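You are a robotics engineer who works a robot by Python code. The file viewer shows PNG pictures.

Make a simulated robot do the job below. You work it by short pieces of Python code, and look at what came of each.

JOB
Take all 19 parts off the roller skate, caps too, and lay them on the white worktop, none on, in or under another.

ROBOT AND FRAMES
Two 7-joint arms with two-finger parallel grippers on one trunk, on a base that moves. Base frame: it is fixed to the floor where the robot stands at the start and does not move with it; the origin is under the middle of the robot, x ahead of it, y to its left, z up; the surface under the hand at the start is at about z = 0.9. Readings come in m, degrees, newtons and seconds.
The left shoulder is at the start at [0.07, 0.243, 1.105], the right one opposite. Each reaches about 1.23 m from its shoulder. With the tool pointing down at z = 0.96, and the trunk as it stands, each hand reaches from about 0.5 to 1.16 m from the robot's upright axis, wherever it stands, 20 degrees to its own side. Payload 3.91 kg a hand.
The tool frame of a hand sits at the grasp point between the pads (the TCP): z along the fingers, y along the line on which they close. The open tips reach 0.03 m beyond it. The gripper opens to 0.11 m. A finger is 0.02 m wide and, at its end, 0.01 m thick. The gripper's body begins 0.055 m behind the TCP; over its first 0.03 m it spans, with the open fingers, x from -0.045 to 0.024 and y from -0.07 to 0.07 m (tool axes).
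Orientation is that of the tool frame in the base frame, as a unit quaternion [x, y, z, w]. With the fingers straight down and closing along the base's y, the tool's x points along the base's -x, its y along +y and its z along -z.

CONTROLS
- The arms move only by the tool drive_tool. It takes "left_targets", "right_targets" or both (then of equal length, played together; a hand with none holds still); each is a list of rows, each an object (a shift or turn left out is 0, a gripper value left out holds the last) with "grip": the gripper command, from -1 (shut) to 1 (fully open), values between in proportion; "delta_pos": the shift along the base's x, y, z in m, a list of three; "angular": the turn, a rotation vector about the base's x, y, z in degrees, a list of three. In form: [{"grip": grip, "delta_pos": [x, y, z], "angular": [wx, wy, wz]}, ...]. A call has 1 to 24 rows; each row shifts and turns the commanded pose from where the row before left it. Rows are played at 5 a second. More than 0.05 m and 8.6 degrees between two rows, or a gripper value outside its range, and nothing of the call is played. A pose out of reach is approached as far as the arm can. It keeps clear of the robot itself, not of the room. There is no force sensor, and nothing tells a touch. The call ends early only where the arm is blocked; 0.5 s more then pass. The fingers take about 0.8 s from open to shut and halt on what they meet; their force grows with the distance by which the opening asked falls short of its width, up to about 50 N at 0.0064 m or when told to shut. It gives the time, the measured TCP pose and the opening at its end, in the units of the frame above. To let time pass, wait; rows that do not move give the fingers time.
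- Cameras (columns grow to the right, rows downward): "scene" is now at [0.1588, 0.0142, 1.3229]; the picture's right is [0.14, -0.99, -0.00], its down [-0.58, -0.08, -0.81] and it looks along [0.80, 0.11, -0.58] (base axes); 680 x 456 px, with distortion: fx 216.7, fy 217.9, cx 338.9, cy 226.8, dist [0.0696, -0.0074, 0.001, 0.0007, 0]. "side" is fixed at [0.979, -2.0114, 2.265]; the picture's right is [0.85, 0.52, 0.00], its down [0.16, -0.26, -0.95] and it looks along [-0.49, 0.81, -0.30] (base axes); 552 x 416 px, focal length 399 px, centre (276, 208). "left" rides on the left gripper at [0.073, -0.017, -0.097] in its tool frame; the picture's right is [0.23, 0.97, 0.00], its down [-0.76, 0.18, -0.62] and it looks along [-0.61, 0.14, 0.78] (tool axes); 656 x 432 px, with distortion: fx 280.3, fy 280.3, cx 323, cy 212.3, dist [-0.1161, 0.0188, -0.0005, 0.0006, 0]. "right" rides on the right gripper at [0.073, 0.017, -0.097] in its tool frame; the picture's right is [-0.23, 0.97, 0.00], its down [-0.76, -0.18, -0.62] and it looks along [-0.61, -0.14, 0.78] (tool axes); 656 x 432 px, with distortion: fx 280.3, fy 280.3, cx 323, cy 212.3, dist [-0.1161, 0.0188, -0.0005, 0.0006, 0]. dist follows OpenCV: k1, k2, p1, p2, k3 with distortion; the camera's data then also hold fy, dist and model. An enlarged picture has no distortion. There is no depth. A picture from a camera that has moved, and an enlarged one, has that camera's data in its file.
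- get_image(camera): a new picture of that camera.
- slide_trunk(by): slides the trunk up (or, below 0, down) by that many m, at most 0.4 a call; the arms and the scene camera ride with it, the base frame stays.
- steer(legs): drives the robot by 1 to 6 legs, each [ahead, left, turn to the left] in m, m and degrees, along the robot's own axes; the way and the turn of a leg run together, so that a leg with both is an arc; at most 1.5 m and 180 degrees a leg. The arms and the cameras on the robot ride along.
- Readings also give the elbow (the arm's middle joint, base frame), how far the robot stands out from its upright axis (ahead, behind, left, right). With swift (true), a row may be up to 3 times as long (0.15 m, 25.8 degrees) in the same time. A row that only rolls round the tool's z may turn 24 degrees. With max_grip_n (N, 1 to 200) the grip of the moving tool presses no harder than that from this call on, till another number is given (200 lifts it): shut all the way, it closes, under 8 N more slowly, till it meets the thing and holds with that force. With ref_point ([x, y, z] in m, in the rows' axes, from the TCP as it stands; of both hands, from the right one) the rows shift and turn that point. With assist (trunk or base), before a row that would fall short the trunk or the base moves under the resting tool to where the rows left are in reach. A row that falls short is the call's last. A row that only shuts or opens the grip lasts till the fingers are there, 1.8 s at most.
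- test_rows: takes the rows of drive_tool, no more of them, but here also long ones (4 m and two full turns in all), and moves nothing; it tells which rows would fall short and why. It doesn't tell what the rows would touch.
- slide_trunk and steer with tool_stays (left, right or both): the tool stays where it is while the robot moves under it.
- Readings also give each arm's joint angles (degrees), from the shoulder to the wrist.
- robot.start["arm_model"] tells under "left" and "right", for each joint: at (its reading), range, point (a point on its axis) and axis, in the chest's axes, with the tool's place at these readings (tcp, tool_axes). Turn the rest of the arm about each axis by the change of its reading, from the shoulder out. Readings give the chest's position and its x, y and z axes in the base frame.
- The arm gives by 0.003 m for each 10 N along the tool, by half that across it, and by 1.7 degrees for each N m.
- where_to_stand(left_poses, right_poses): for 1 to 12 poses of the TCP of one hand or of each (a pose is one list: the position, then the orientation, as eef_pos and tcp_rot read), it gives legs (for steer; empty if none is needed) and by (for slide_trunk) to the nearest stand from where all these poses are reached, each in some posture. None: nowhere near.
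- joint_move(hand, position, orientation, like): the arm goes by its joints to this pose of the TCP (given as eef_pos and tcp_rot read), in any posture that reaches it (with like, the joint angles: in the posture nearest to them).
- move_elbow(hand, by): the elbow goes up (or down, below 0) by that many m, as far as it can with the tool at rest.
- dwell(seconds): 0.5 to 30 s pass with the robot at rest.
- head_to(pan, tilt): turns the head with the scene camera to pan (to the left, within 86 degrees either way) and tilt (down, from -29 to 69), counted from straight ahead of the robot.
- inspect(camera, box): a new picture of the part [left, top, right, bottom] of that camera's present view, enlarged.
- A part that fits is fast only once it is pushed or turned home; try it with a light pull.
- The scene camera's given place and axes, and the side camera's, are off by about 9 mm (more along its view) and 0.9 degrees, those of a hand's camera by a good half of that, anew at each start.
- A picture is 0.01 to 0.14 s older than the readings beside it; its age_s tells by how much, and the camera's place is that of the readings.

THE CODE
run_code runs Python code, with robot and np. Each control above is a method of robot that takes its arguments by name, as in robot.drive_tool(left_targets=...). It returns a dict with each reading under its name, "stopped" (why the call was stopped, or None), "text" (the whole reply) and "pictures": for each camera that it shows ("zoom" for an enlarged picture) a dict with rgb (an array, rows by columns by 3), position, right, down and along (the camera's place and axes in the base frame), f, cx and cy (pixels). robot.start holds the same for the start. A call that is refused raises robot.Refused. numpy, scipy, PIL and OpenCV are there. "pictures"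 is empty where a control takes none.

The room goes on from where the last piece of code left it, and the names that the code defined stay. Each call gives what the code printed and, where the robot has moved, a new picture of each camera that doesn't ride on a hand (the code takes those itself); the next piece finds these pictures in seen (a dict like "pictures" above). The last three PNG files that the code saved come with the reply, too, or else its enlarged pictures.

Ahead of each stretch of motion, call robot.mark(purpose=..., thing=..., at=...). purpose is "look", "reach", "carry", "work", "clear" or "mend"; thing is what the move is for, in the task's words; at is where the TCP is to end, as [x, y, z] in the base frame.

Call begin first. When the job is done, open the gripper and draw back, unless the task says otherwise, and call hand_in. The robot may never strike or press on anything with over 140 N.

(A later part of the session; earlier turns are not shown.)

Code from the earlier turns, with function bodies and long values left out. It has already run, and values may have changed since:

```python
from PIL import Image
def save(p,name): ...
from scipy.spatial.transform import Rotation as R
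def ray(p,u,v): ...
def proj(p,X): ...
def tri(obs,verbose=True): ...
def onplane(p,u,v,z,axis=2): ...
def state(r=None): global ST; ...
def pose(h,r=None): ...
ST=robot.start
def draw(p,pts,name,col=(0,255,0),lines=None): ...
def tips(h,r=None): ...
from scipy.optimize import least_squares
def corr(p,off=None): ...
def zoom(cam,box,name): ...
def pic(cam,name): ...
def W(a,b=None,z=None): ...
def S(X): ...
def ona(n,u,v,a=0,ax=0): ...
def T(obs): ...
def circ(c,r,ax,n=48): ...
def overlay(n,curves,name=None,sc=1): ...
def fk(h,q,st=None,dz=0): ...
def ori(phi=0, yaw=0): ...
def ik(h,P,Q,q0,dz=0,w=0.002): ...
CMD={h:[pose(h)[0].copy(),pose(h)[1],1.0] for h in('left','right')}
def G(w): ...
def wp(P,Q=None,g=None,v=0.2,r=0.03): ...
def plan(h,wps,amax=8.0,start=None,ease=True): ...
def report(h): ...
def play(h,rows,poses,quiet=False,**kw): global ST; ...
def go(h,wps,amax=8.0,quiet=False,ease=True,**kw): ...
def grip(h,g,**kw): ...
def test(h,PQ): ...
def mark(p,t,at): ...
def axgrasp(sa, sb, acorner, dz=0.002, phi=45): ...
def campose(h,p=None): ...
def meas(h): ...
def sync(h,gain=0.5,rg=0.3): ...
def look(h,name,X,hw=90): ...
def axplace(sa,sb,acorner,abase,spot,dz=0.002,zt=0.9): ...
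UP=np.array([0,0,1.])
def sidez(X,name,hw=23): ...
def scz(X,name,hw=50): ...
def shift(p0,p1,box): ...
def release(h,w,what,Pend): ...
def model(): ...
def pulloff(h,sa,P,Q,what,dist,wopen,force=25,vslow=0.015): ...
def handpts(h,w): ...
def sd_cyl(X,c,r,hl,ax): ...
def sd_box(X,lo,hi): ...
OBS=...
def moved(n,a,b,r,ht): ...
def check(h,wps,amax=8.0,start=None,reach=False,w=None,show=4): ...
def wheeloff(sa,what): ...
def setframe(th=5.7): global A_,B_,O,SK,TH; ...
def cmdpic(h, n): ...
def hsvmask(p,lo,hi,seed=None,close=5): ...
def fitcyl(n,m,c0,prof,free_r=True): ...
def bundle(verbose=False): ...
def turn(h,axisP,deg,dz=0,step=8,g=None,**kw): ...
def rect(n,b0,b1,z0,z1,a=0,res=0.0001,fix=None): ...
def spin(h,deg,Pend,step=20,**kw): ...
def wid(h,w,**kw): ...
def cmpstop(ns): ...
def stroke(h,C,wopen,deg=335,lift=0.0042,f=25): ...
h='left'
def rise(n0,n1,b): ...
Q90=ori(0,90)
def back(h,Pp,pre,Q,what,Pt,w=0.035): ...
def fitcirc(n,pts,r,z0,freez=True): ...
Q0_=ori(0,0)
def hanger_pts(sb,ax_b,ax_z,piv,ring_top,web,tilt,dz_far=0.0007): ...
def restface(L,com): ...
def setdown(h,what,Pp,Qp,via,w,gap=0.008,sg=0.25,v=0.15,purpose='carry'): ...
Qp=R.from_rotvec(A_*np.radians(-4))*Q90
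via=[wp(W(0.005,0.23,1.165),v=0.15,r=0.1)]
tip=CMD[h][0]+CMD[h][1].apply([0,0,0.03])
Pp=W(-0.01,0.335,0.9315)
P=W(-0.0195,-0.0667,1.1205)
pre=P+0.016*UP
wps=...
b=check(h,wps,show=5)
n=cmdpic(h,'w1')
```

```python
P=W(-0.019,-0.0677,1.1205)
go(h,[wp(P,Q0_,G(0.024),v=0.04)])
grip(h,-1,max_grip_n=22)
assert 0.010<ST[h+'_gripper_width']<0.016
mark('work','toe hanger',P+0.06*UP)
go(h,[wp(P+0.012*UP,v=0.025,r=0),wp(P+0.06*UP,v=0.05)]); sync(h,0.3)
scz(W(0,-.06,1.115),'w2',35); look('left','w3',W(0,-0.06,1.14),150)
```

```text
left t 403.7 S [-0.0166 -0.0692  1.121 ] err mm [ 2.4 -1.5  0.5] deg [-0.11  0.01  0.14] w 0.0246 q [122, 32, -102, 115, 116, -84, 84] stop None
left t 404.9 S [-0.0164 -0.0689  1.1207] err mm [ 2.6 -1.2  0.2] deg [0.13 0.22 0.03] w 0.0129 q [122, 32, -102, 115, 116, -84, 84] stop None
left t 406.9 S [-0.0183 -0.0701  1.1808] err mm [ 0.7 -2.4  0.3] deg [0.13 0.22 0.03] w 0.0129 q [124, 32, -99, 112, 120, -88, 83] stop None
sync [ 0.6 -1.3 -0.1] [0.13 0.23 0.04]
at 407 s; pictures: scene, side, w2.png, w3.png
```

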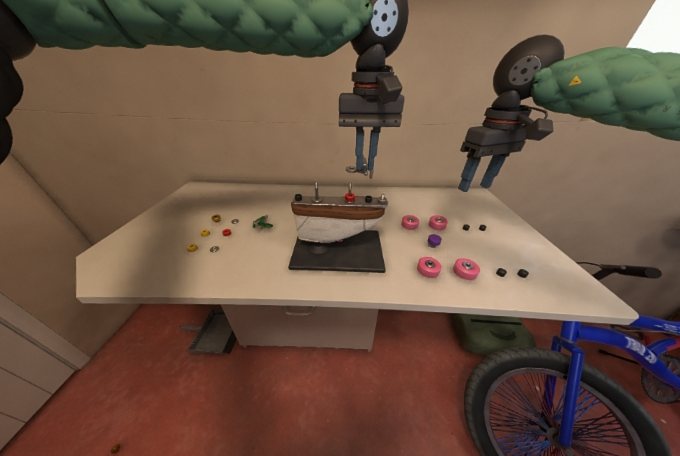

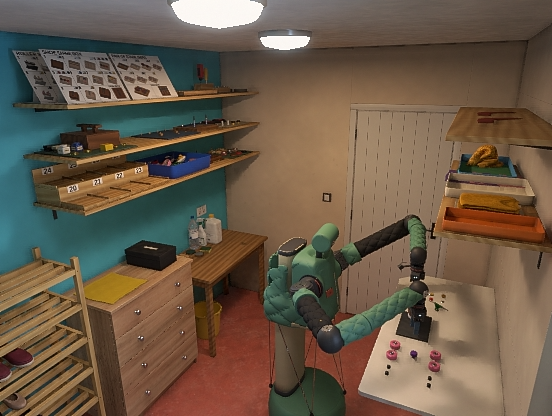

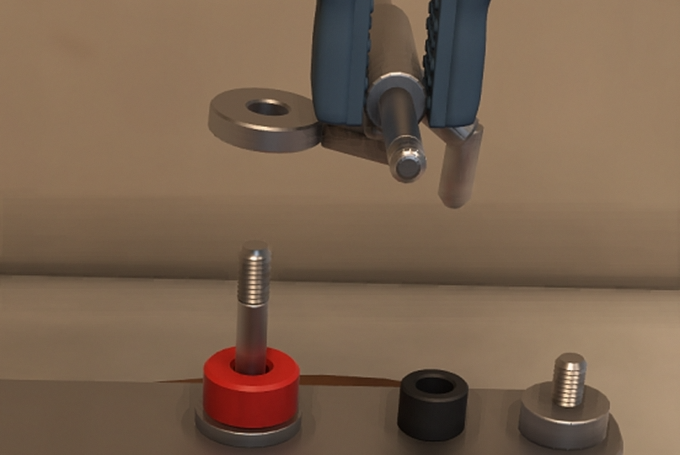

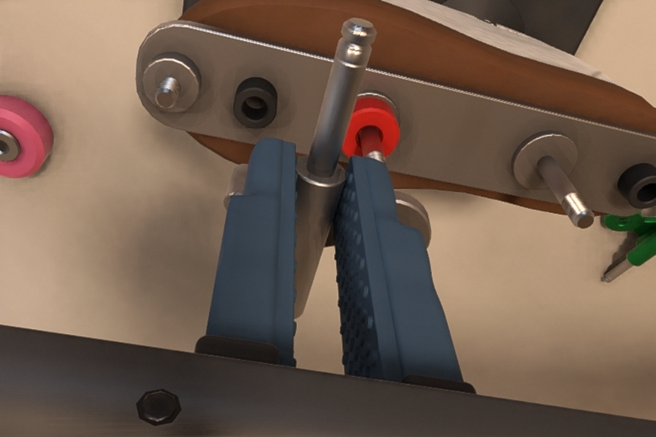

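```python
kp=ona('w2',256,247); pt=ona('w2',453,208,-0.001); rc=ona('w2',269,107); ne=ona('w2',408,165,-0.0625)
print('kp',kp,pt,rc,ne,'ring',ona('w2',209,108),ona('w2',323,122),'near end',S(T([('w2',408,165),('w3',360,23)])),S(meas(h)[0]),S(CMD[h][0]))
HL=hanger_pts(-1,ne[1],ne[2],(0,pt[1],pt[2]),(0,rc[1],rc[2]),(ne[1]-.0025,ne[2]-.0185),6.5,dz_far=0)
F=restface(HL,np.array([0,ne[1]+.0027,ne[2]-.0056]))
n=max([f for f in F],key=lambda f:f[0][0])[0]
Rh=R.align_vectors([[0,0,-1]],[n])[0]; print(np.degrees(Rh.as_rotvec()))
tcp=S(meas(h)[0]); rel=Rh.apply(HL-tcp); print('low',rel.min(0),rel.max(0))
Rw=R.from_matrix(SK)*Rh*R.from_matrix(SK).inv()
Qp=Rw*CMD[h][1]; Pp=W(-0.055,0.225,0.9-rel[:,2].min())
for k in('axletoe','armtoe'): del OBS[k]
via=[wp(W(-0.03,0.0,1.2),v=0.15,r=0.04),wp(W(-0.045,0.215,1.19),v=0.15,r=0.07)]
b=check(h,via+[wp(Pp+0.05*UP,Qp,v=0.22,r=0.04),wp(Pp,v=0.08)],w=0.03,show=6,reach=True)
```

```text
[0.5788 0.0124 1.1548] res mm [np.float64(0.0), np.float64(0.0)]
kp [ 0.     -0.0403  1.1087] [-0.001  -0.0862  1.1199] [ 0.     -0.042   1.1432] [-0.0625 -0.0685  1.1551] ring [ 0.     -0.0282  1.1427] [ 0.     -0.0546  1.1399] near end [-0.0619 -0.0685  1.1548] [-0.0184 -0.069   1.1804] [-0.0188 -0.0681  1.1805]
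[-0.1563  0.3118 -0.9372] 0.0215 [-0.0748  0.5347  0.5401] [[-0.0094, -0.0321, 1.1393], [-0.0009, -0.0847, 1.1204], [-0.0066, -0.03, 1.1396]]
[-0.088   0.3213 -0.9429] 0.0214 [0.5408 0.4407 0.0185] [[-0.0005, -0.0845, 1.1204], [-0.0034, -0.0286, 1.1397], [-0.0066, -0.03, 1.1396]]
[-0.0285  0.3254 -0.9451] 0.0214 [0.5426 0.1769 0.2804] [[0.0, -0.0845, 1.1204], [-0.0034, -0.0286, 1.1397], [0.0, -0.0282, 1.1398]]
[ 0.0285  0.3254 -0.9451] 0.0214 [0.5426 0.1769 0.2804] [[0.0, -0.0845, 1.1204], [0.0034, -0.0286, 1.1397], [0.0, -0.0282, 1.1398]]
[-0.2433  0.2932 -0.9246] 0.0215 [0.5163 0.4587 0.025 ] [[-0.0012, -0.085, 1.1204], [-0.0094, -0.0321, 1.1393], [-0.0115, -0.0348, 1.139]]
[ 0.1563  0.3118 -0.9372] 0.0215 [-0.0748  0.5347  0.5401] [[0.0094, -0.0321, 1.1393], [0.0009, -0.0847, 1.1204], [0.0066, -0.03, 1.1396]]
[ 0.088   0.3213 -0.9429] 0.0214 [0.5408 0.4407 0.0185] [[0.0005, -0.0845, 1.1204], [0.0034, -0.0286, 1.1397], [0.0066, -0.03, 1.1396]]
[-0.3919  0.2478 -0.886 ] 0.0215 [0.0172 0.5194 0.4634] [[-0.061, -0.0676, 1.1517], [-0.0128, -0.038, 1.1387], [-0.0015, -0.0853, 1.1204]]
[ 0.2433  0.2932 -0.9246] 0.0215 [0.5163 0.4587 0.025 ] [[0.0012, -0.085, 1.1204], [0.0094, -0.0321, 1.1393], [0.0115, -0.0348, 1.139]]
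[ 0.3919  0.2478 -0.886 ] 0.0215 [0.0172 0.4634 0.5194] [[0.061, -0.0676, 1.1517], [0.0015, -0.0853, 1.1204], [0.0128, -0.038, 1.1387]]
[-14.7639  23.3486   0.    ]
low [-0.0504 -0.035  -0.0569] [ 0.0644  0.0292 -0.0027]
18 rows [('table', (0.0202, 17)), ('pintoe', (0.0419, 0)), ('hangerheel', (0.0515, 17)), ('boot', (0.053, 13)), ('pinheel', (0.0598, 3)), ('stacktoe', (0.0675, 0))]
every row is in reach
at 407 s; pictures: scene, side
```

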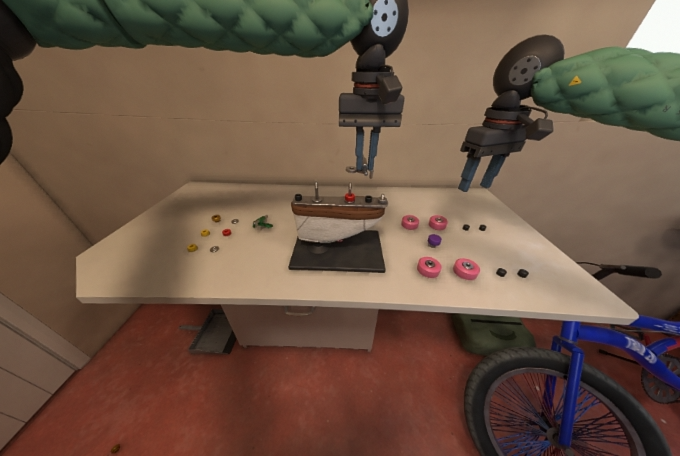

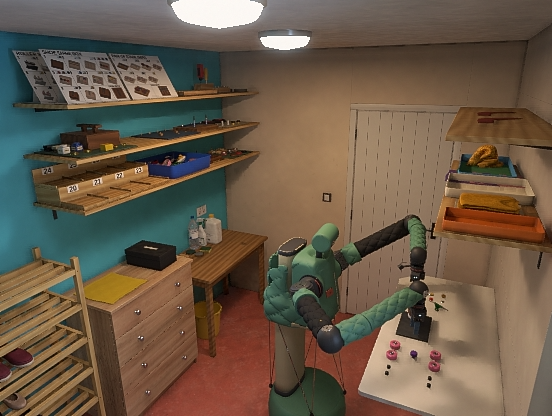

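```python
setdown(h,'toe hanger',Pp,Qp,via,0.03,gap=0.01,sg=0.3)
scz(W(-.045,.225,.92),'a2',45); look('left','a1',W(-.045,.225,.92),150)
```

```text
sync [-0.8 -0.  -0.7] [-0.01 -0.32 -0.09]
left t 413.1 S [-0.0557  0.2252  0.9557] err mm [-0.7  0.2 -0.7] deg [-0.12 -0.33  0.08] w 0.0129 q [110, 69, -110, 124, 122, -85, 56] stop None
sync [-0.6  0.8 -0.1] [-0.06 -0.33  0.05]
at 413 s; pictures: scene, side, a2.png, a1.png
```

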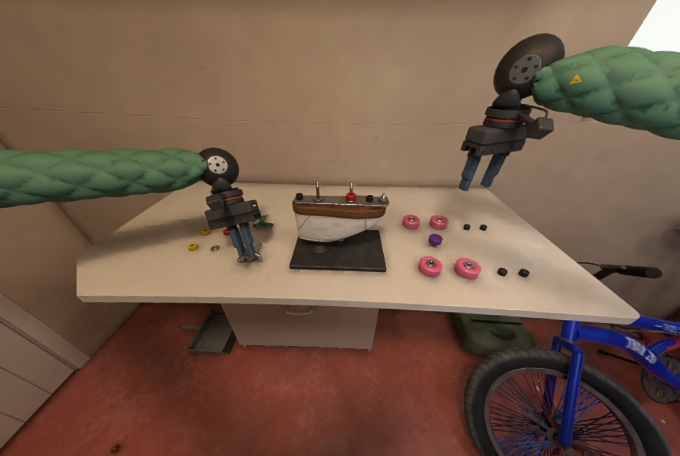

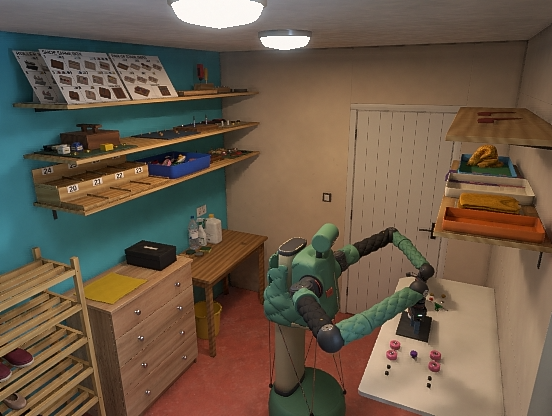

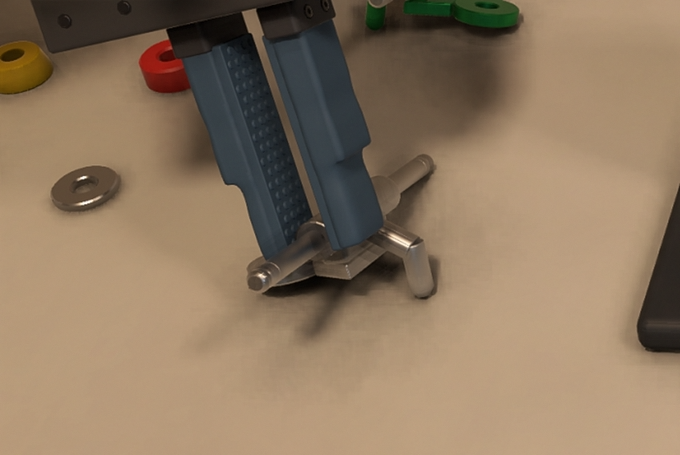

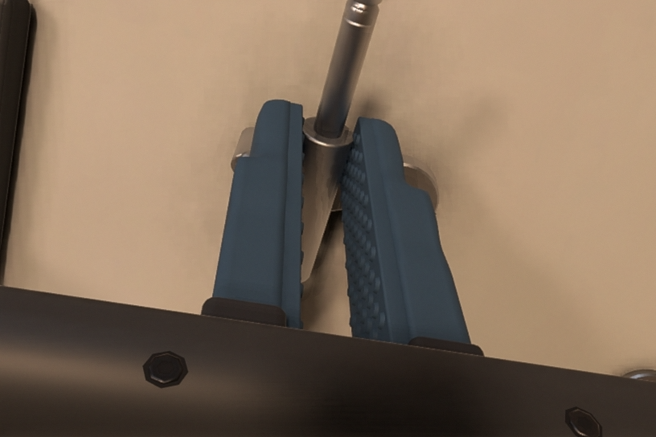

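```python
release(h,0.028,'toe hanger',Pp+0.04*UP)
OBS['pivottoe']=('c',[0,-.086,1.066],.009,.007,2); OBS['stacktoe']=('c',[0,-.04,1.069],.0135,.009,2)
OBS['hangertoe']=('b',[-.106,.19,.9],[.01,.255,.955])
P=W(0.0,-0.0397,1.0985); pre=P+0.012*UP
wps=[wp(Pp+Qp.apply([0,0,-0.045]),v=0.08,r=0.02),wp(W(-0.02,0.2,1.18),Q0_,G(0.037),v=0.22,r=0.08),wp(np.array([pre[0],pre[1],1.175]),Q0_,v=0.2,r=0.025),wp(pre,v=0.07)]
b=check(h,wps,show=5); assert min(v[0] for k,v in b.items() if k not in('table','hangertoe'))>0.003
mark('reach','toe red cushion',P); go(h,wps); sync(h,0.3)
look('left','w1',W(0,-0.04,1.08),90); n=cmdpic(h,'w1')
overlay(n,[circ([0,-.04,1.0778],.012,'z'),circ([0,-.04,1.1088],.003,'z')],'w1o'); scz(W(0,-.04,1.08),'w0',35)
```

```text
18 rows [('hangertoe', (-0.0239, 0)), ('stacktoe', (0.0053, 17)), ('pivottoe', (0.0116, 17)), ('pintoe', (0.0142, 15)), ('boot', (0.0205, 17))]
left t 418.9 S [-0.0001 -0.0405  1.1117] err mm [-0.1 -0.8  1.2] deg [-0.12 -0.11 -0.08] w 0.037 q [121, 35, -102, 115, 114, -85, 82] stop None
sync [-0.6 -0.2  0.8] [-0.1  -0.07  0.  ]
at 419 s; pictures: scene, side, w1.png, w1o.png, w0.png
```

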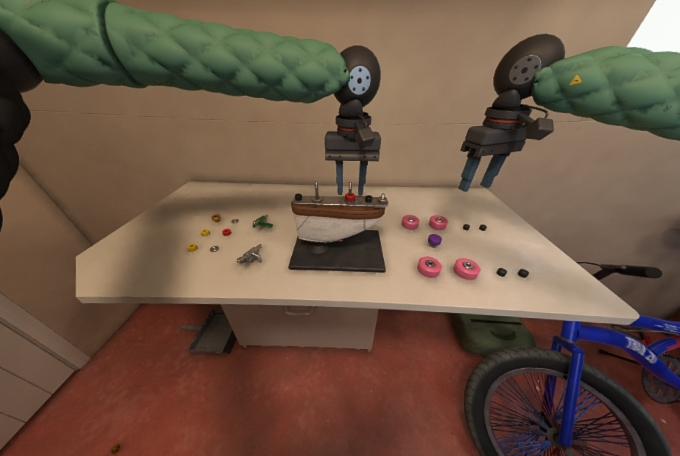

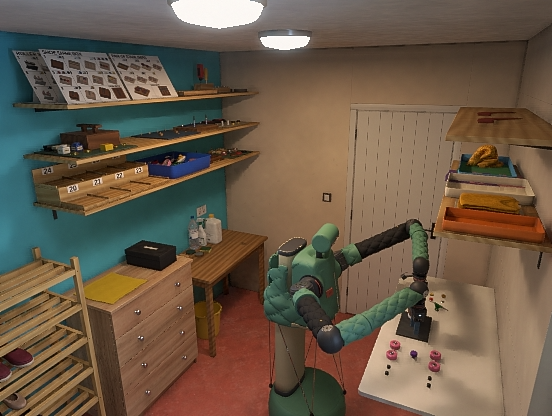

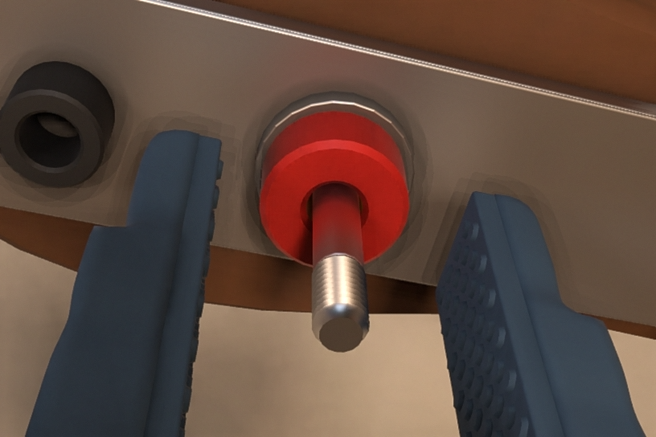

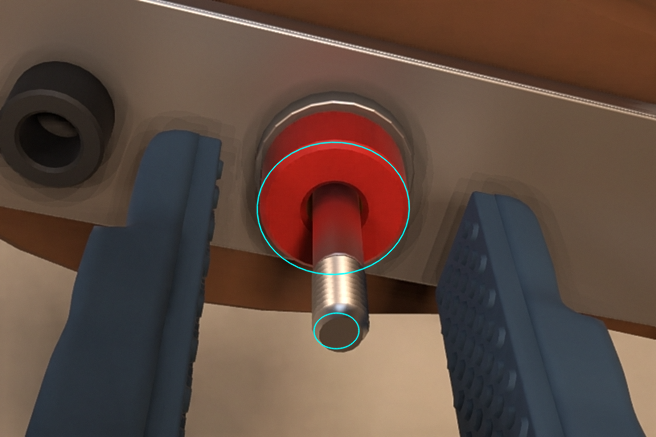

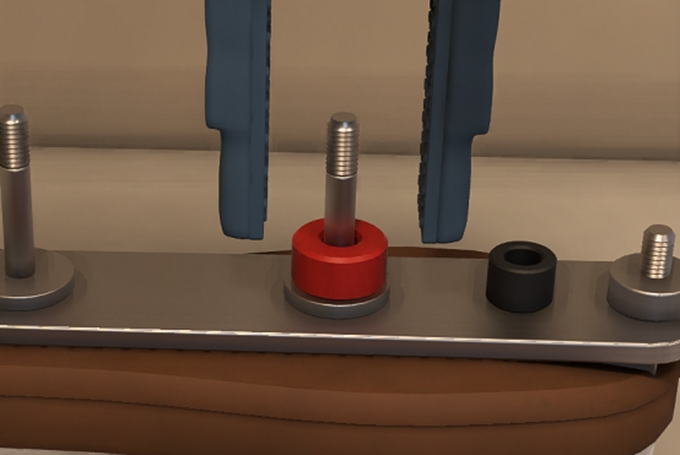

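```python
P=W(0.0,-0.0395,1.0983)
go(h,[wp(P,Q0_,G(0.034),v=0.04)])
grip(h,-1,max_grip_n=15)
assert 0.02<ST[h+'_gripper_width']<0.0245
mark('work','toe red cushion',P+0.065*UP)
go(h,[wp(P+0.065*UP,v=0.05)]); sync(h,0.3)
scz(W(0,-.04,1.1),'w2',35)
```

```text
left t 419.8 S [ 0.0005 -0.0405  1.0985] err mm [ 0.5 -1.   0.2] deg [-0.    0.   -0.08] w 0.034 q [120, 35, -103, 115, 114, -84, 82] stop None
left t 421.0 S [ 0.0009 -0.0403  1.0981] err mm [ 0.9 -0.8 -0.2] deg [-0.11  0.12  0.03] w 0.0232 q [120, 35, -103, 115, 114, -84, 82] stop None
left t 423.0 S [ 0.0001 -0.0408  1.1623] err mm [ 0.1 -1.3 -1. ] deg [-0.11  0.12  0.03] w 0.0232 q [123, 35, -100, 112, 118, -89, 80] stop None
sync [ 0.1 -0.6 -0.3] [-0.03  0.19  0.03]
at 423 s; pictures: scene, side, w2.png
```

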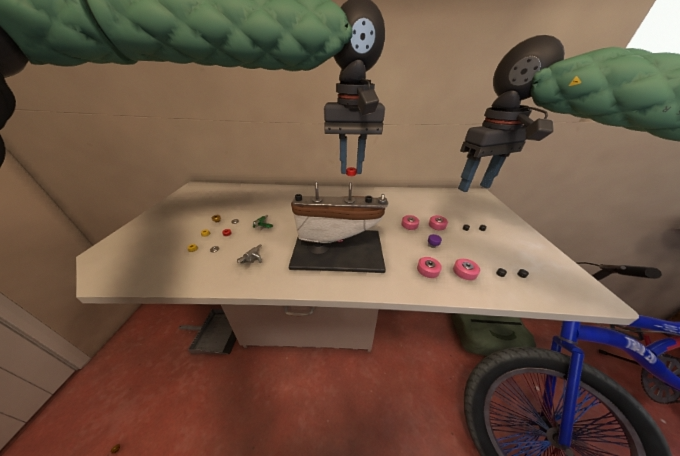

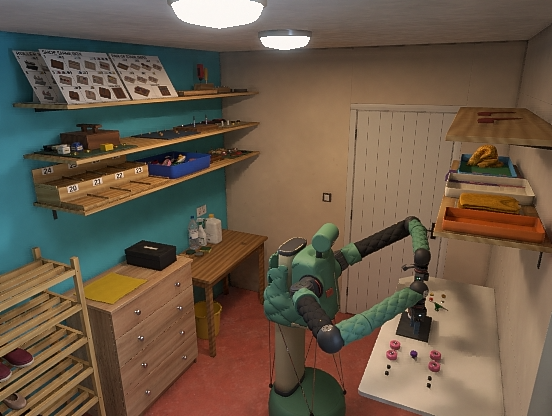

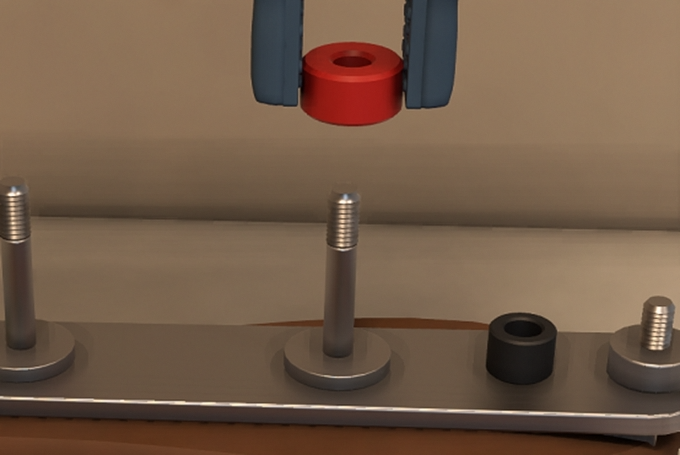

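```python
d=ona('w2',425,108,-.0097)[2]-ona('w2',351,126,-.012)[2]; print(d)
Pp=W(-0.075,0.345,0.93+d)
via=[wp(W(-0.03,0.25,1.165),v=0.15,r=0.1)]
b=check(h,via+[wp(Pp+0.05*UP,Q0_,v=0.22,r=0.04),wp(Pp,v=0.08)],w=0.036,show=5); assert min(v[0] for k,v in b.items() if k not in('table',))>0.008
setdown(h,'toe red cushion',Pp,Q0_,via,0.036,sg=0.3)
moved('redtoe',-.075,.345,.012,.012)
release(h,0.036,'toe red cushion',Pp+0.1*UP)
go(h,[wp(Pp+0.09*UP,v=0.12)])
print(ST['text'])
p=pic('scene','f0')
```

```text
0.0037384627365493195
19 rows [('table', (0.0037, 18)), ('pintoe', (0.0234, 1)), ('pinheel', (0.0235, 2)), ('hangertoe', (0.0392, 18)), ('washertoe', (0.0436, 18))]
sync [ 0.3  0.9 -0.7] [-0.28 -0.11  0.  ]
left t 429.5 S [-0.075   0.3451  0.9329] err mm [-0.   0.1 -0.3] deg [-0.15 -0.07 -0.08] w 0.0232 q [116, 83, -114, 133, 93, -89, 55] stop None
sync [0.3 0.8 0.2] [-0.15 -0.09 -0.05]
left t 431.6 S [-0.075   0.3439  1.025 ] err mm [ 0.  -1.1  1.3] deg [-0.27 -0.06 -0.08] w 0.0365 q [120, 82, -106, 132, 102, -97, 55] stop None
clock: 431.6
left_eef_pos: [0.5249, 0.4214, 1.025]
left_tcp_rot: [-0.049, 0.999, -0.003, 0.001]
left_gripper_width: 0.0365
left_joint angles: [119.8, 82.3, -106.4, 131.9, 101.5, -96.8, 55.3]
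left_elbow: [0.1682, 0.77, 1.1473]
right_eef_pos: [0.6881, -0.2412, 1.1188]
right_tcp_rot: [-0.225, 0.974, 0.001, 0.001]
right_gripper_width: 0.0526
right_joint angles: [105.5, 52.9, -85.5, 112.1, -75.1, 101.4, -145.0]
right_elbow: [0.4119, -0.6529, 1.2018]
left joints allow a turn about the tool's z of: [220.0, -110.0]
trunk travel left (down, up): [-0.55, 0.39]
robot x, y, heading: [-0.0005, 0.0015, -0.2]
stands out: [0.748, 0.27, 0.861, 0.734]
chest position: [0.0073, 0.0019, 1.1043]
chest axes: [[1.0, 0.0, -0.0073], [0.0, 1.0, -0.0012], [0.0073, 0.0012, 1.0]]
head pan, tilt: [7.8, 35.2]
at 432 s; pictures: scene, side, f0.png
```

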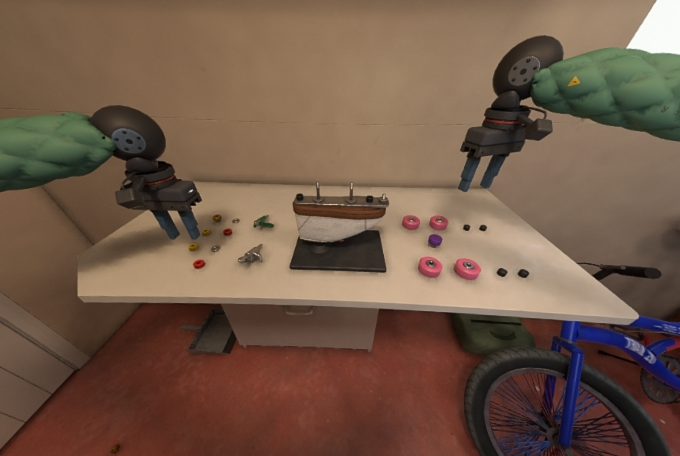

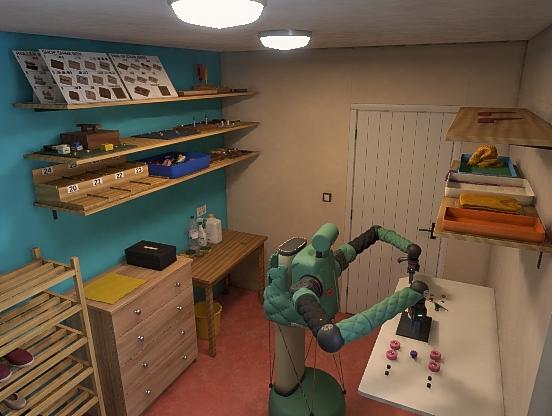

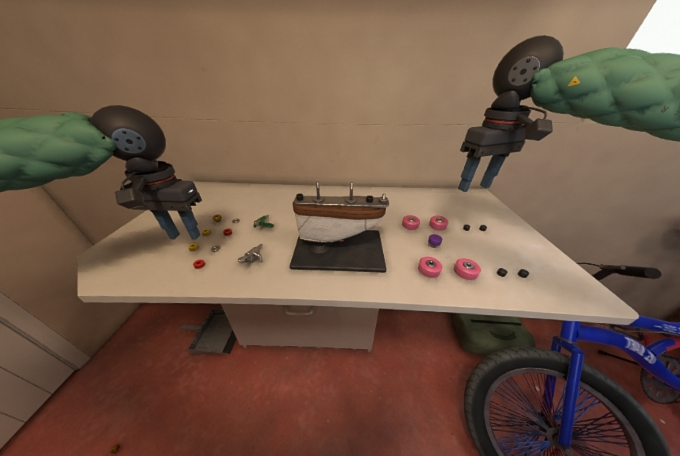

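```python
p=zoom('scene',[90,428,140,456],'f1')
im=np.clip(p['rgb']*2.2,0,255).astype(np.uint8); Image.fromarray(im).save('f1b.png')
for uv in[(0,448),(40,405),(80,367),(137,307),(190,353),(233,352),(243,348),(373,350)]: print(uv,onplane(corr('f0'),*uv,0))
print(proj(corr('sd0'),[[0.32,0.95,0.01]]))
u,v=proj(corr('sd0'),[[0.32,0.95,0.01]])[0]
zoom('side',[u-60,v-60,u+60,min(v+30,416)],'f2')
```

```text
(0, 448) [0.2812 1.4073 0.    ]
(40, 405) [0.4156 1.4221 0.    ]
(80, 367) [0.5684 1.4174 0.    ]
(137, 307) [0.9117 1.4453 0.    ]
(190, 353) [0.6811 0.9122 0.    ]
(233, 352) [0.7098 0.6799 0.    ]
(243, 348) [0.7358 0.6351 0.    ]
(373, 350) [ 0.8197 -0.1105  0.    ]
[[389.9052 352.5266]]
at 432 s; pictures: f1.png, f1b.png, f2.png
```

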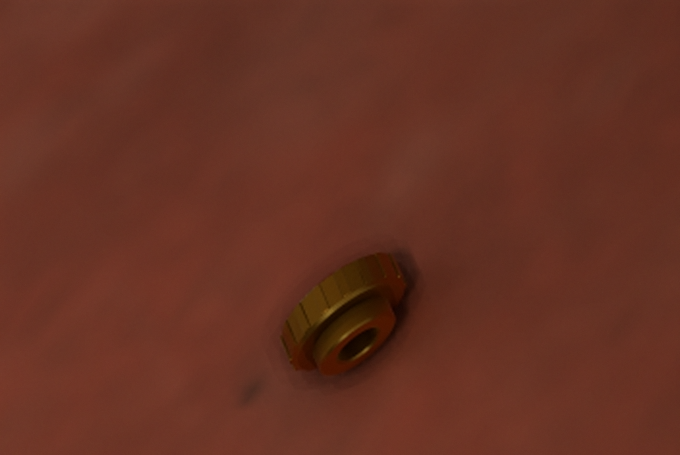

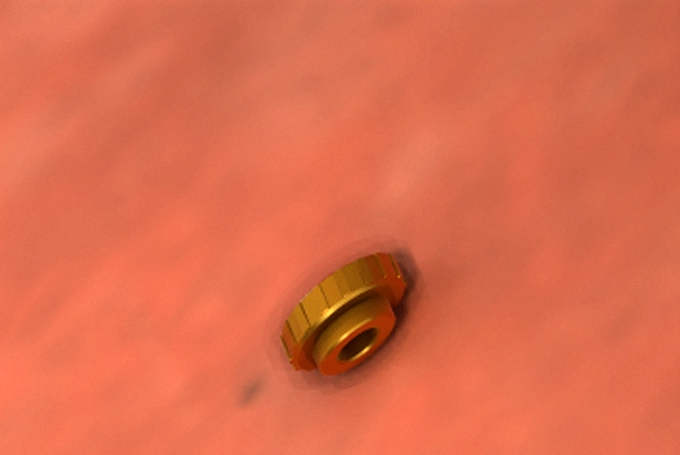

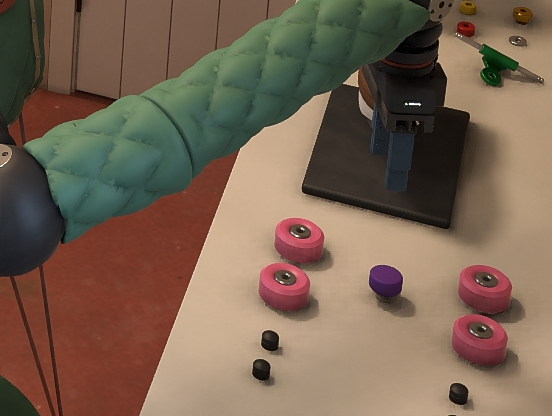

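```python
def nutcurves(x,y,psi,el=0,zc=0.0125):
    # c: centre of knurl; u: from big face to neck
    u=np.array([np.cos(psi)*np.cos(el),np.sin(psi)*np.cos(el),np.sin(el)]); s=np.array([-np.sin(psi),np.cos(psi),0]); w=np.cross(u,s); t=np.linspace(0,2*np.pi,49)[:,None]; c=np.array([x,y,zc])
    return [c+u*d+r*(np.cos(t)*s+np.sin(t)*w) for d,r in[(-.005,.0125),(.005,.0125),(.005,.0085),(.0135,.0085),(.0135,.004)]],c+u*.0135
def fitnut(n,outline,hole,x0,el=False):
    p=corr(n); pts=np.array(outline,float); t=np.linspace(0,2*np.pi,24,endpoint=False); D=np.stack([np.cos(t),np.sin(t)],1); sup=(pts@D.T).max(0)
    def res(x):
        C,hc=nutcurves(*x); r=(proj(p,np.concatenate(C))@D.T).max(0)-sup
        return np.concatenate([r,3*(proj(p,hc)[0]-hole)]) if hole is not None else r
    s=least_squares(res,list(x0)+([0] if el else []),x_scale=[.001,.001,.05]+([.05] if el else [])); print(s.x[:2],np.degrees(s.x[2:]),'rms',np.sqrt(np.mean(s.fun**2))); return s.x
ol=[(281,338),(285,320),(300,300),(325,277),(352,261),(378,252),(392,255),(403,272),(406,287),(398,305),(395,322),(382,345),(360,364),(335,375),(318,371),(298,370),(290,360)]
x=fitnut('f1',ol,(358,344),(0.32,0.95,np.radians(-140)));x2=fitnut('f1',ol,(358,344),x,True)
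overlay('f1',nutcurves(*x)[0],'f1o')
```

```text
[0.317  0.9471] [-118.91] rms 2.352737908250112
[0.3166 0.9463] [-117.3901    8.4672] rms 2.044567817695933
at 432 s; pictures: f1o.png
```

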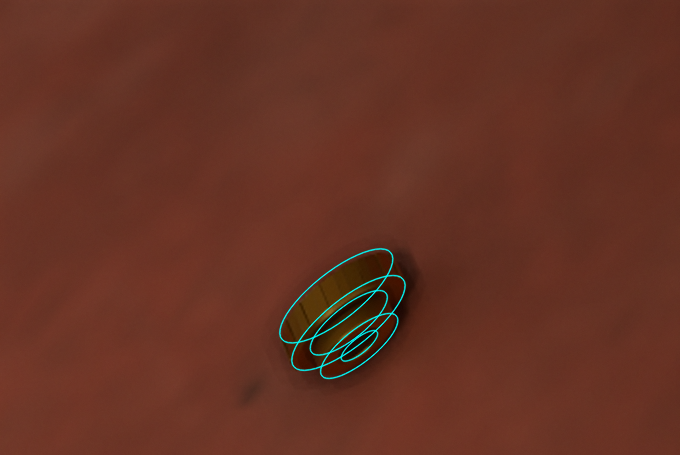

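```python
def nutgrasp(x,y,psi,tilt=43,zc=0.012):
    u=np.array([np.cos(psi),np.sin(psi),0]); hd=np.degrees(psi)+180
    Q=R.from_euler('z',hd,degrees=True)*R.from_euler('y',tilt,degrees=True)*R.from_quat([0,1,0,0])
    corner=np.array([x,y,0])+u*(0.0135-0.002)+UP*(0.0018+0.0194*np.sin(np.radians(tilt)))
    return corner-Q.apply([0.0097,0,0.03]),Q,u
NX=x.copy(); Pn,Qn,un=nutgrasp(*NX); print(Pn,Qn.apply([0,0,1]),un)
pre=Pn+Qn.apply([0,0,-0.05])
r=robot.where_to_stand(left_poses=[list(Pn)+list(Qn.as_quat()),list(pre)+list(Qn.as_quat())]); print(r['text'])
q0=np.array([50,50,-100,70,100,-70,40.])
for dy in(0,0.25,0.35):
    for dz in(-0.2,-0.25,-0.3):
        q,e=ik('left',pre-[0,dy,0],Qn,q0,dz);q2,e2=ik('left',Pn-[0,dy,0],Qn,q,dz); print(dy,dz,q2.round(0),round(e,2),round(e2,2),fk('left',q2,dz=dz)[2][3]+[0,dy,0])
Pr,Qr=pose('right')
for dy in(0.25,0.35):
    for dz in(-0.2,-0.25,-0.3):
        q,e=ik('right',Pr-[0,dy,0],Qr,np.array(ST['right_joint angles']),dz); print('R',dy,dz,q.round(0),round(e,2),fk('right',q,dz=dz)[2][3]+[0,dy,0])
```

```text
[0.3248 0.9612 0.0304] [-0.3297 -0.597  -0.7314] [-0.4834 -0.8754  0.    ]
legs: [[0.15, 0.15, 0.0]]
by: -0.5
0 -0.2 [ 22.  50. -76.   8. 130. -81.  -3.] 9.82 9.5 [0.2177 0.6334 0.5594]
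0 -0.25 [ 25.  52. -91.   8. 143. -85.  -4.] 7.34 6.86 [0.2221 0.6446 0.5246]
0 -0.3 [ 26.  53. -87.   8. 138. -90.  -4.] 4.98 4.35 [0.2263 0.6557 0.4906]
0.25 -0.2 [ 21.  57. -85.  45. 136. -68.  16.] 0.0 0.0 [0.1878 0.9284 0.6045]
0.25 -0.25 [ 25.  64. -90.  56. 138. -65.  19.] 0.0 0.0 [0.181  0.9646 0.6119]
0.25 -0.3 [ 30.  70. -94.  65. 138. -63.  22.] 0.0 0.0 [0.1733 0.9897 0.6137]
0.35 -0.2 [ 23.  60. -90.  61. 135. -57.  25.] 0.0 0.0 [0.1877 1.0434 0.6273]
0.35 -0.25 [ 27.  66. -94.  70. 135. -55.  28.] 0.0 0.0 [0.1836 1.0713 0.6265]
0.35 -0.3 [ 32.  71. -97.  77. 134. -54.  31.] 0.0 0.0 [0.176  1.0925 0.6227]
R 0.25 -0.2 [ 130.   62.  -99.   92.  -70.  114. -171.] 0.96 [ 0.2911 -0.4523  1.0831]
R 0.25 -0.25 [ 137.   59. -105.   88.  -66.  114. -171.] 1.98 [ 0.2852 -0.4379  1.0727]
R 0.25 -0.3 [ 142.   56. -110.   85.  -63.  114. -171.] 3.18 [ 0.2791 -0.4216  1.0586]
R 0.35 -0.2 [ 131.   67. -100.   90.  -73.  114. -171.] 5.79 [ 0.2579 -0.3748  1.0604]
R 0.35 -0.25 [ 138.   64. -106.   86.  -70.  114. -171.] 6.68 [ 0.2553 -0.3628  1.0463]
R 0.35 -0.3 [ 143.   61. -110.   83.  -67.  114. -171.] 7.74 [ 0.2525 -0.349   1.0297]
at 432 s; pictures: scene, side
```

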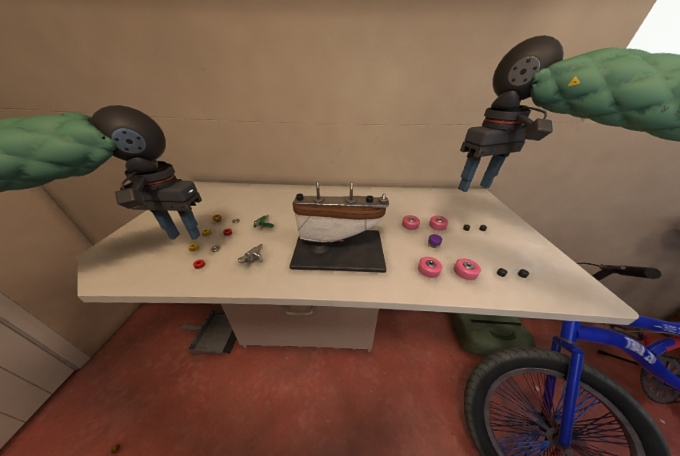

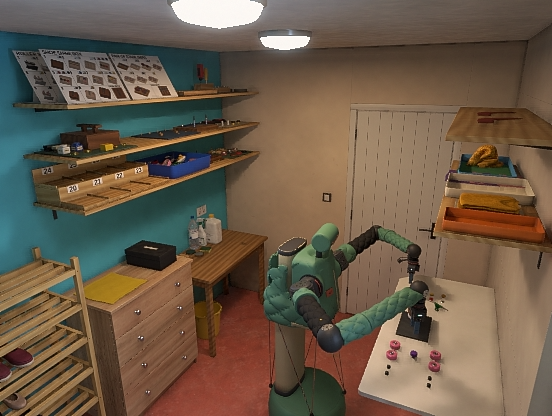

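```python
def go2(wl,wr):
    global ST
    (rl,pl),(rr,pr)=plan('left',wl),plan('right',wr); k=max(len(rl),len(rr)); assert k<=24
    z=lambda p:dict(grip=p[2],delta_pos=[0,0,0],angular=[0,0,0])
    rl+=[z(pl[-1])]*(k-len(rl)); rr+=[z(pr[-1])]*(k-len(rr))
    print(robot.test_rows(left_targets=rl,right_targets=rr)['text'])
    return rl,rr,pl[-1],pr[-1]
Qmid=R.from_euler('z',55,degrees=True)*R.from_euler('y',15,degrees=True)*R.from_quat([0,1,0,0])
wl=[wp([0.40,0.62,1.06],ori(0,25),G(0.045),v=0.2,r=0.08),wp([0.28,0.74,1.02],Qmid,v=0.2)]
wr=[wp([0.66,-0.33,1.37],ori(25,0),v=0.2)]
rl,rr,el,er=go2(wl,wr)
```

```text
every row is in reach
at 432 s; pictures: scene, side
```

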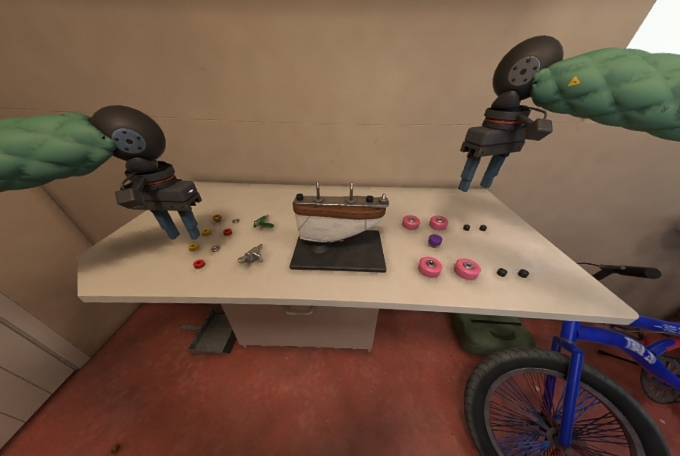

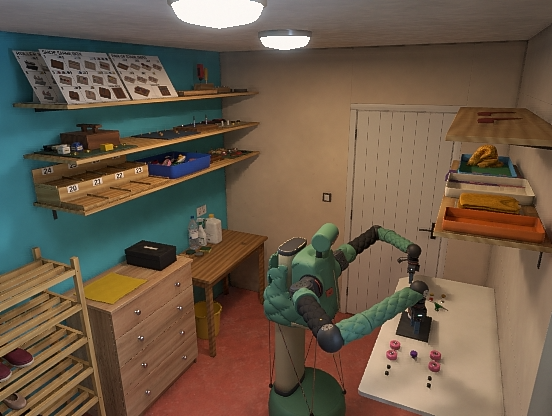

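```python
mark('mend','dropped toe kingpin nut',Pn)
ST=robot.drive_tool(left_targets=rl,right_targets=rr); CMD['left']=list(el);CMD['right']=list(er)
print(ST['text'])
```

```text
clock: 435.2
left_eef_pos: [0.279, 0.7391, 1.0194]
left_tcp_rot: [-0.458, 0.88, -0.06, -0.113]
left_gripper_width: 0.0453
left_joint angles: [98.2, 121.2, -81.7, 119.1, 106.6, -113.5, 57.4]
left_elbow: [-0.1756, 0.7225, 1.0714]
right_eef_pos: [0.6604, -0.3285, 1.3703]
right_tcp_rot: [-0.051, 0.975, 0.01, 0.216]
right_gripper_width: 0.0526
right_joint angles: [120.6, 58.3, -76.4, 107.2, -79.9, 104.6, -134.4]
right_elbow: [0.335, -0.6831, 1.2708]
left joints allow a turn about the tool's z of: [230.0, -120.0]
right joints allow a turn about the tool's z of: [310.0, -30.0]
trunk travel left (down, up): [-0.55, 0.39]
robot x, y, heading: [-0.0005, 0.0015, -0.2]
stands out: [0.685, 0.27, 0.833, 0.772]
chest position: [0.0052, 0.0004, 1.1026]
chest axes: [[1.0, 0.0001, -0.0042], [-0.0001, 1.0, -0.0016], [0.0042, 0.0016, 1.0]]
head pan, tilt: [7.8, 35.2]
at 435 s; pictures: scene, side
```

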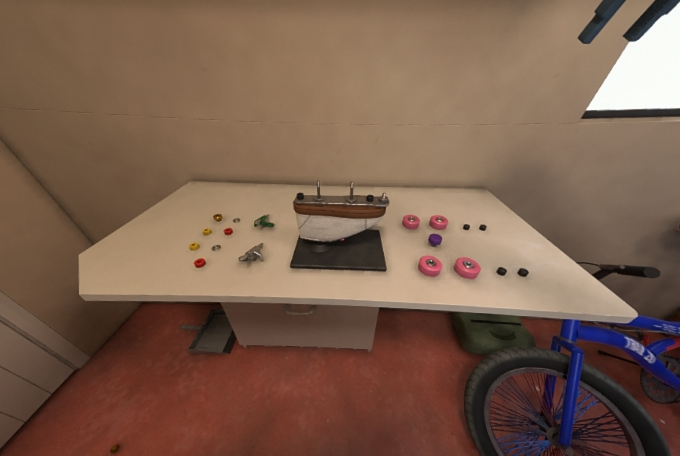

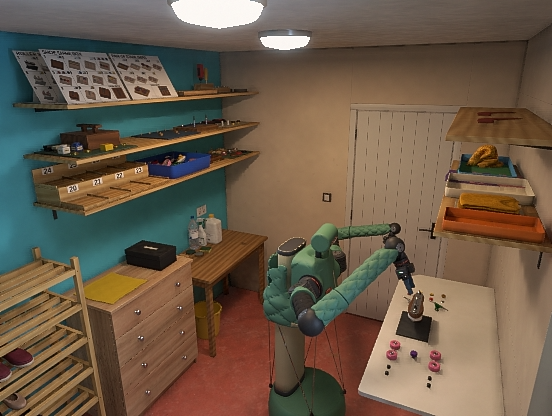

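```python
ST=robot.steer(legs=[[0,0.3,0]]); print(ST['stopped'],ST['robot x, y, heading'],ST['left_eef_pos'],ST['right_eef_pos'])
assert not ST['stopped']
ST=robot.slide_trunk(by=-0.2); print(ST['text'])
for h_ in('left','right'):
    P_,Q_=meas(h_); CMD[h_]=[P_,Q_,CMD[h_][2]]
p=pic('scene','f0'); u,v=proj(corr(p),[[0.317,0.947,0.012]])[0]; print(u,v)
pic('left','l1')
if v<456: zoom('scene',[u-25,v-18,u+25,min(v+18,456)],'f2')
```

```text
None [-0.0029, 0.296, -0.1] [0.2812, 1.0339, 1.0216] [0.6596, -0.0359, 1.3688]
clock: 440.6
left_eef_pos: [0.2805, 1.0347, 0.8213]
left_tcp_rot: [-0.457, 0.88, -0.06, -0.114]
left_gripper_width: 0.0453
left_joint angles: [98.1, 121.2, -81.6, 119.1, 106.7, -113.6, 57.4]
left_elbow: [-0.1756, 1.0218, 0.8712]
right_eef_pos: [0.6593, -0.0327, 1.1708]
right_tcp_rot: [-0.048, 0.975, 0.01, 0.216]
right_gripper_width: 0.0526
right_joint angles: [120.8, 58.3, -76.6, 107.0, -79.9, 104.6, -134.5]
right_elbow: [0.3367, -0.3891, 1.0729]
trunk travel left (down, up): [-0.347, 0.593]
robot x, y, heading: [-0.0029, 0.2955, -0.1]
stands out: [0.685, 0.27, 0.833, 0.772]
chest position: [0.0031, 0.2984, 0.9012]
chest axes: [[1.0, -0.0023, -0.004], [0.0023, 1.0, -0.0015], [0.004, 0.0015, 1.0]]
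head pan, tilt: [7.8, 35.2]
162.90608320688222 443.9340967943934
at 441 s; pictures: scene, side, f0.png, l1.png, f2.png
```

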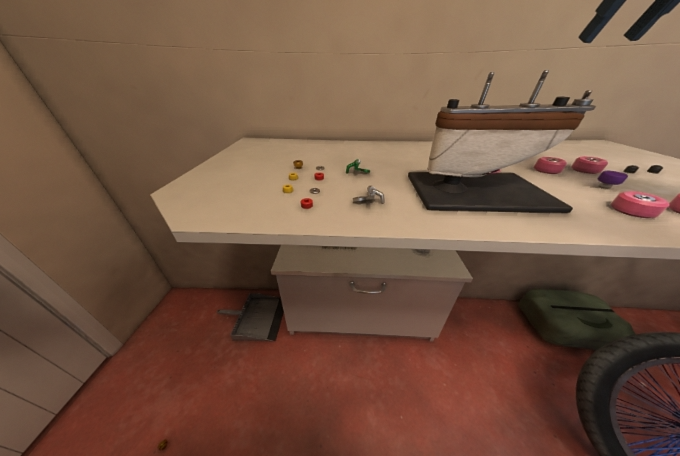

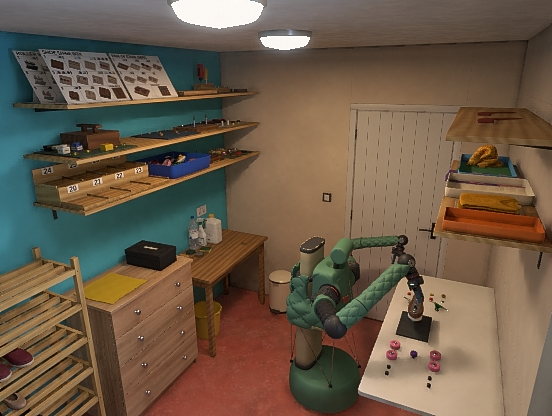

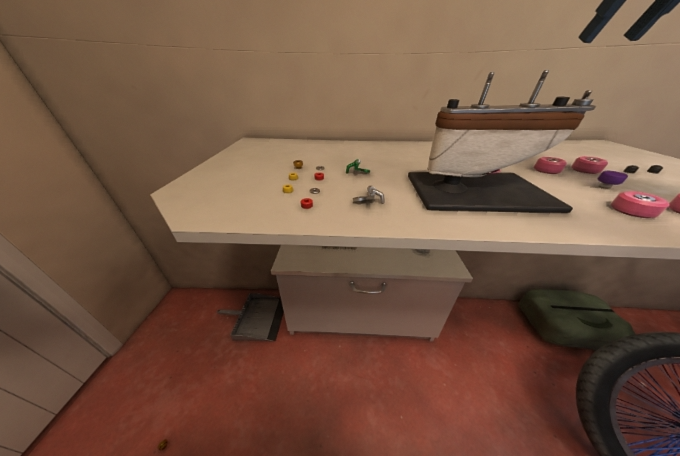

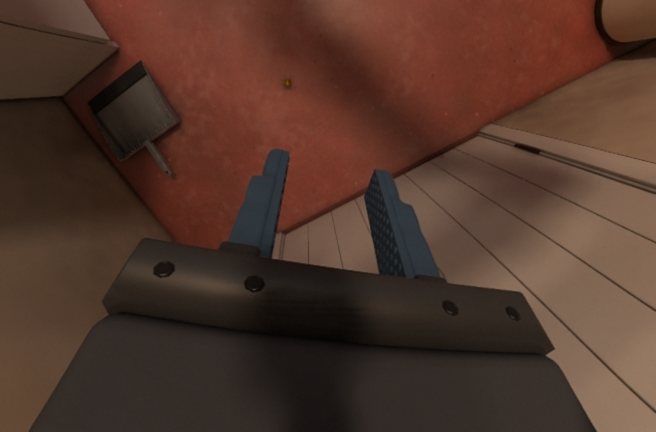

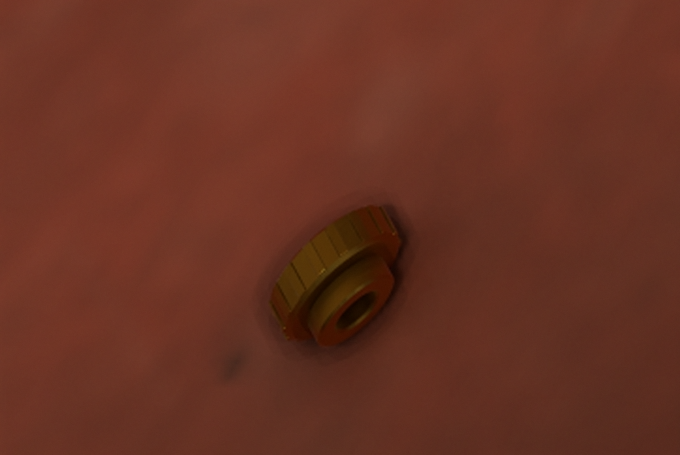

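```python
zoom('left',[262,66,314,102],'l2')
ol=[(270,303),(278,280),(297,253),(325,229),(350,213),(375,205),(384,207),(396,230),(401,245),(394,262),(393,283),(380,308),(355,333),(332,346),(318,342),(290,339),(281,326)]
x=fitnut('f2',ol,(357,311),NX); print(onplane(corr('l1'),288,84,0.012))
NX=x.copy(); Pn,Qn,un=nutgrasp(*NX); pre=Pn+Qn.apply([0,0,-0.07]); h='left'
wps=[wp(pre+Qn.apply([0,0,-0.06])+0.12*UP,Qn,v=0.22,r=0.08),wp(pre,v=0.12)]
rows,poses=plan(h,wps); print(len(rows)); test(h,[(p[0],p[1]) for p in poses[::-1][::2][::-1]]+[(Pn,Qn)])
```

```text
[0.3163 0.9473] [-119.8267] rms 2.928468617335229
[0.3151 0.9478 0.012 ]
22
every row is in reach
at 441 s; pictures: scene, side, l2.png
```

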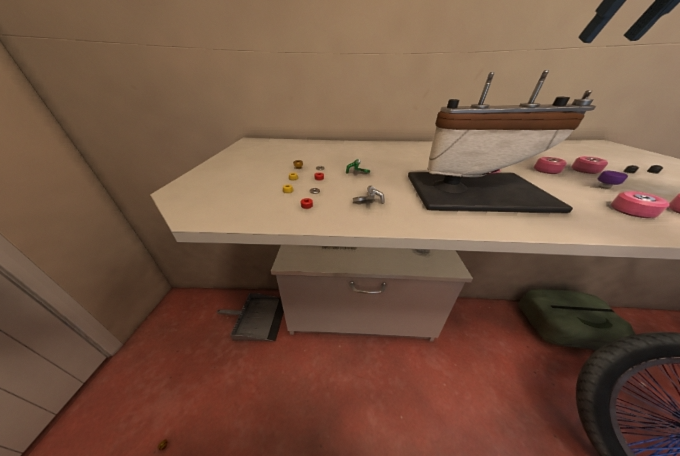

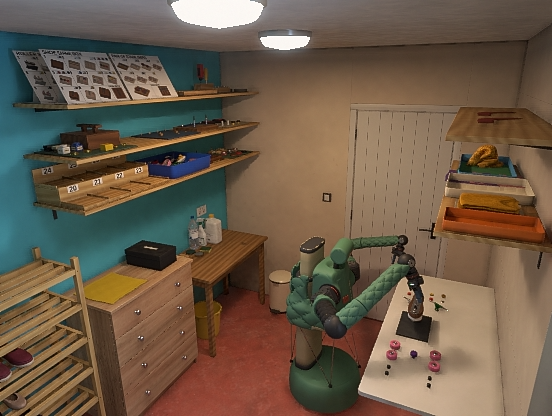

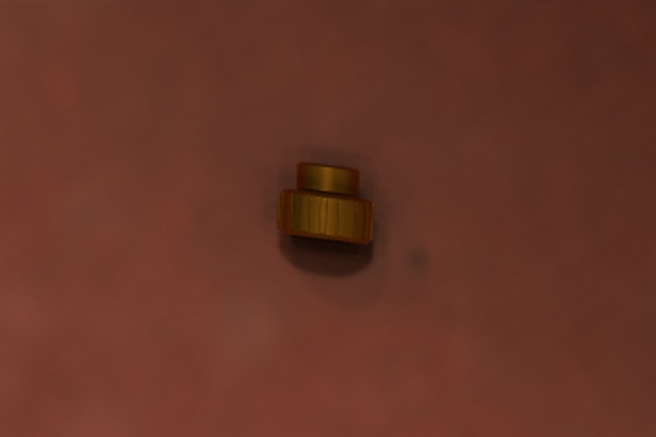

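```python
a_=onplane(corr('l2'),279,234,0.012);b_=onplane(corr('l2'),372,243,0.012); print('psi from top view',np.degrees(np.arctan2(*(b_-a_)[[1,0]]))+90-360)
pre=Pn+Qn.apply([0,0,-0.045])
wps=[wp(pre+Qn.apply([0,0,-0.06])+0.12*UP,Qn,v=0.22,r=0.08),wp(pre+Qn.apply([0,0,-0.025]),v=0.14,r=0.02),wp(pre,v=0.06)]
go(h,wps); sync(h,0.6); print(ST['right_eef_pos'],ST['chest position'])
look('left','g1',[NX[0],NX[1],0.012],60); n=cmdpic(h,'g1'); overlay(n,nutcurves(*NX)[0],'g1o')
```

```text
psi from top view -117.7301059186201
left t 446.2 S [-0.203   0.9258  0.0622] err mm [ 0.1 -0.1 -1.1] deg [ 0.2  -0.13 -0.27] w 0.0453 q [33, 62, -104, 56, 145, -61, 17] stop None
sync [-0.1  0.6 -1.2] [ 0.19 -0.01 -0.27]
[0.6612, -0.0334, 1.1695] [0.0062, 0.2976, 0.901]
at 446 s; pictures: scene, side, g1.png, g1o.png
```

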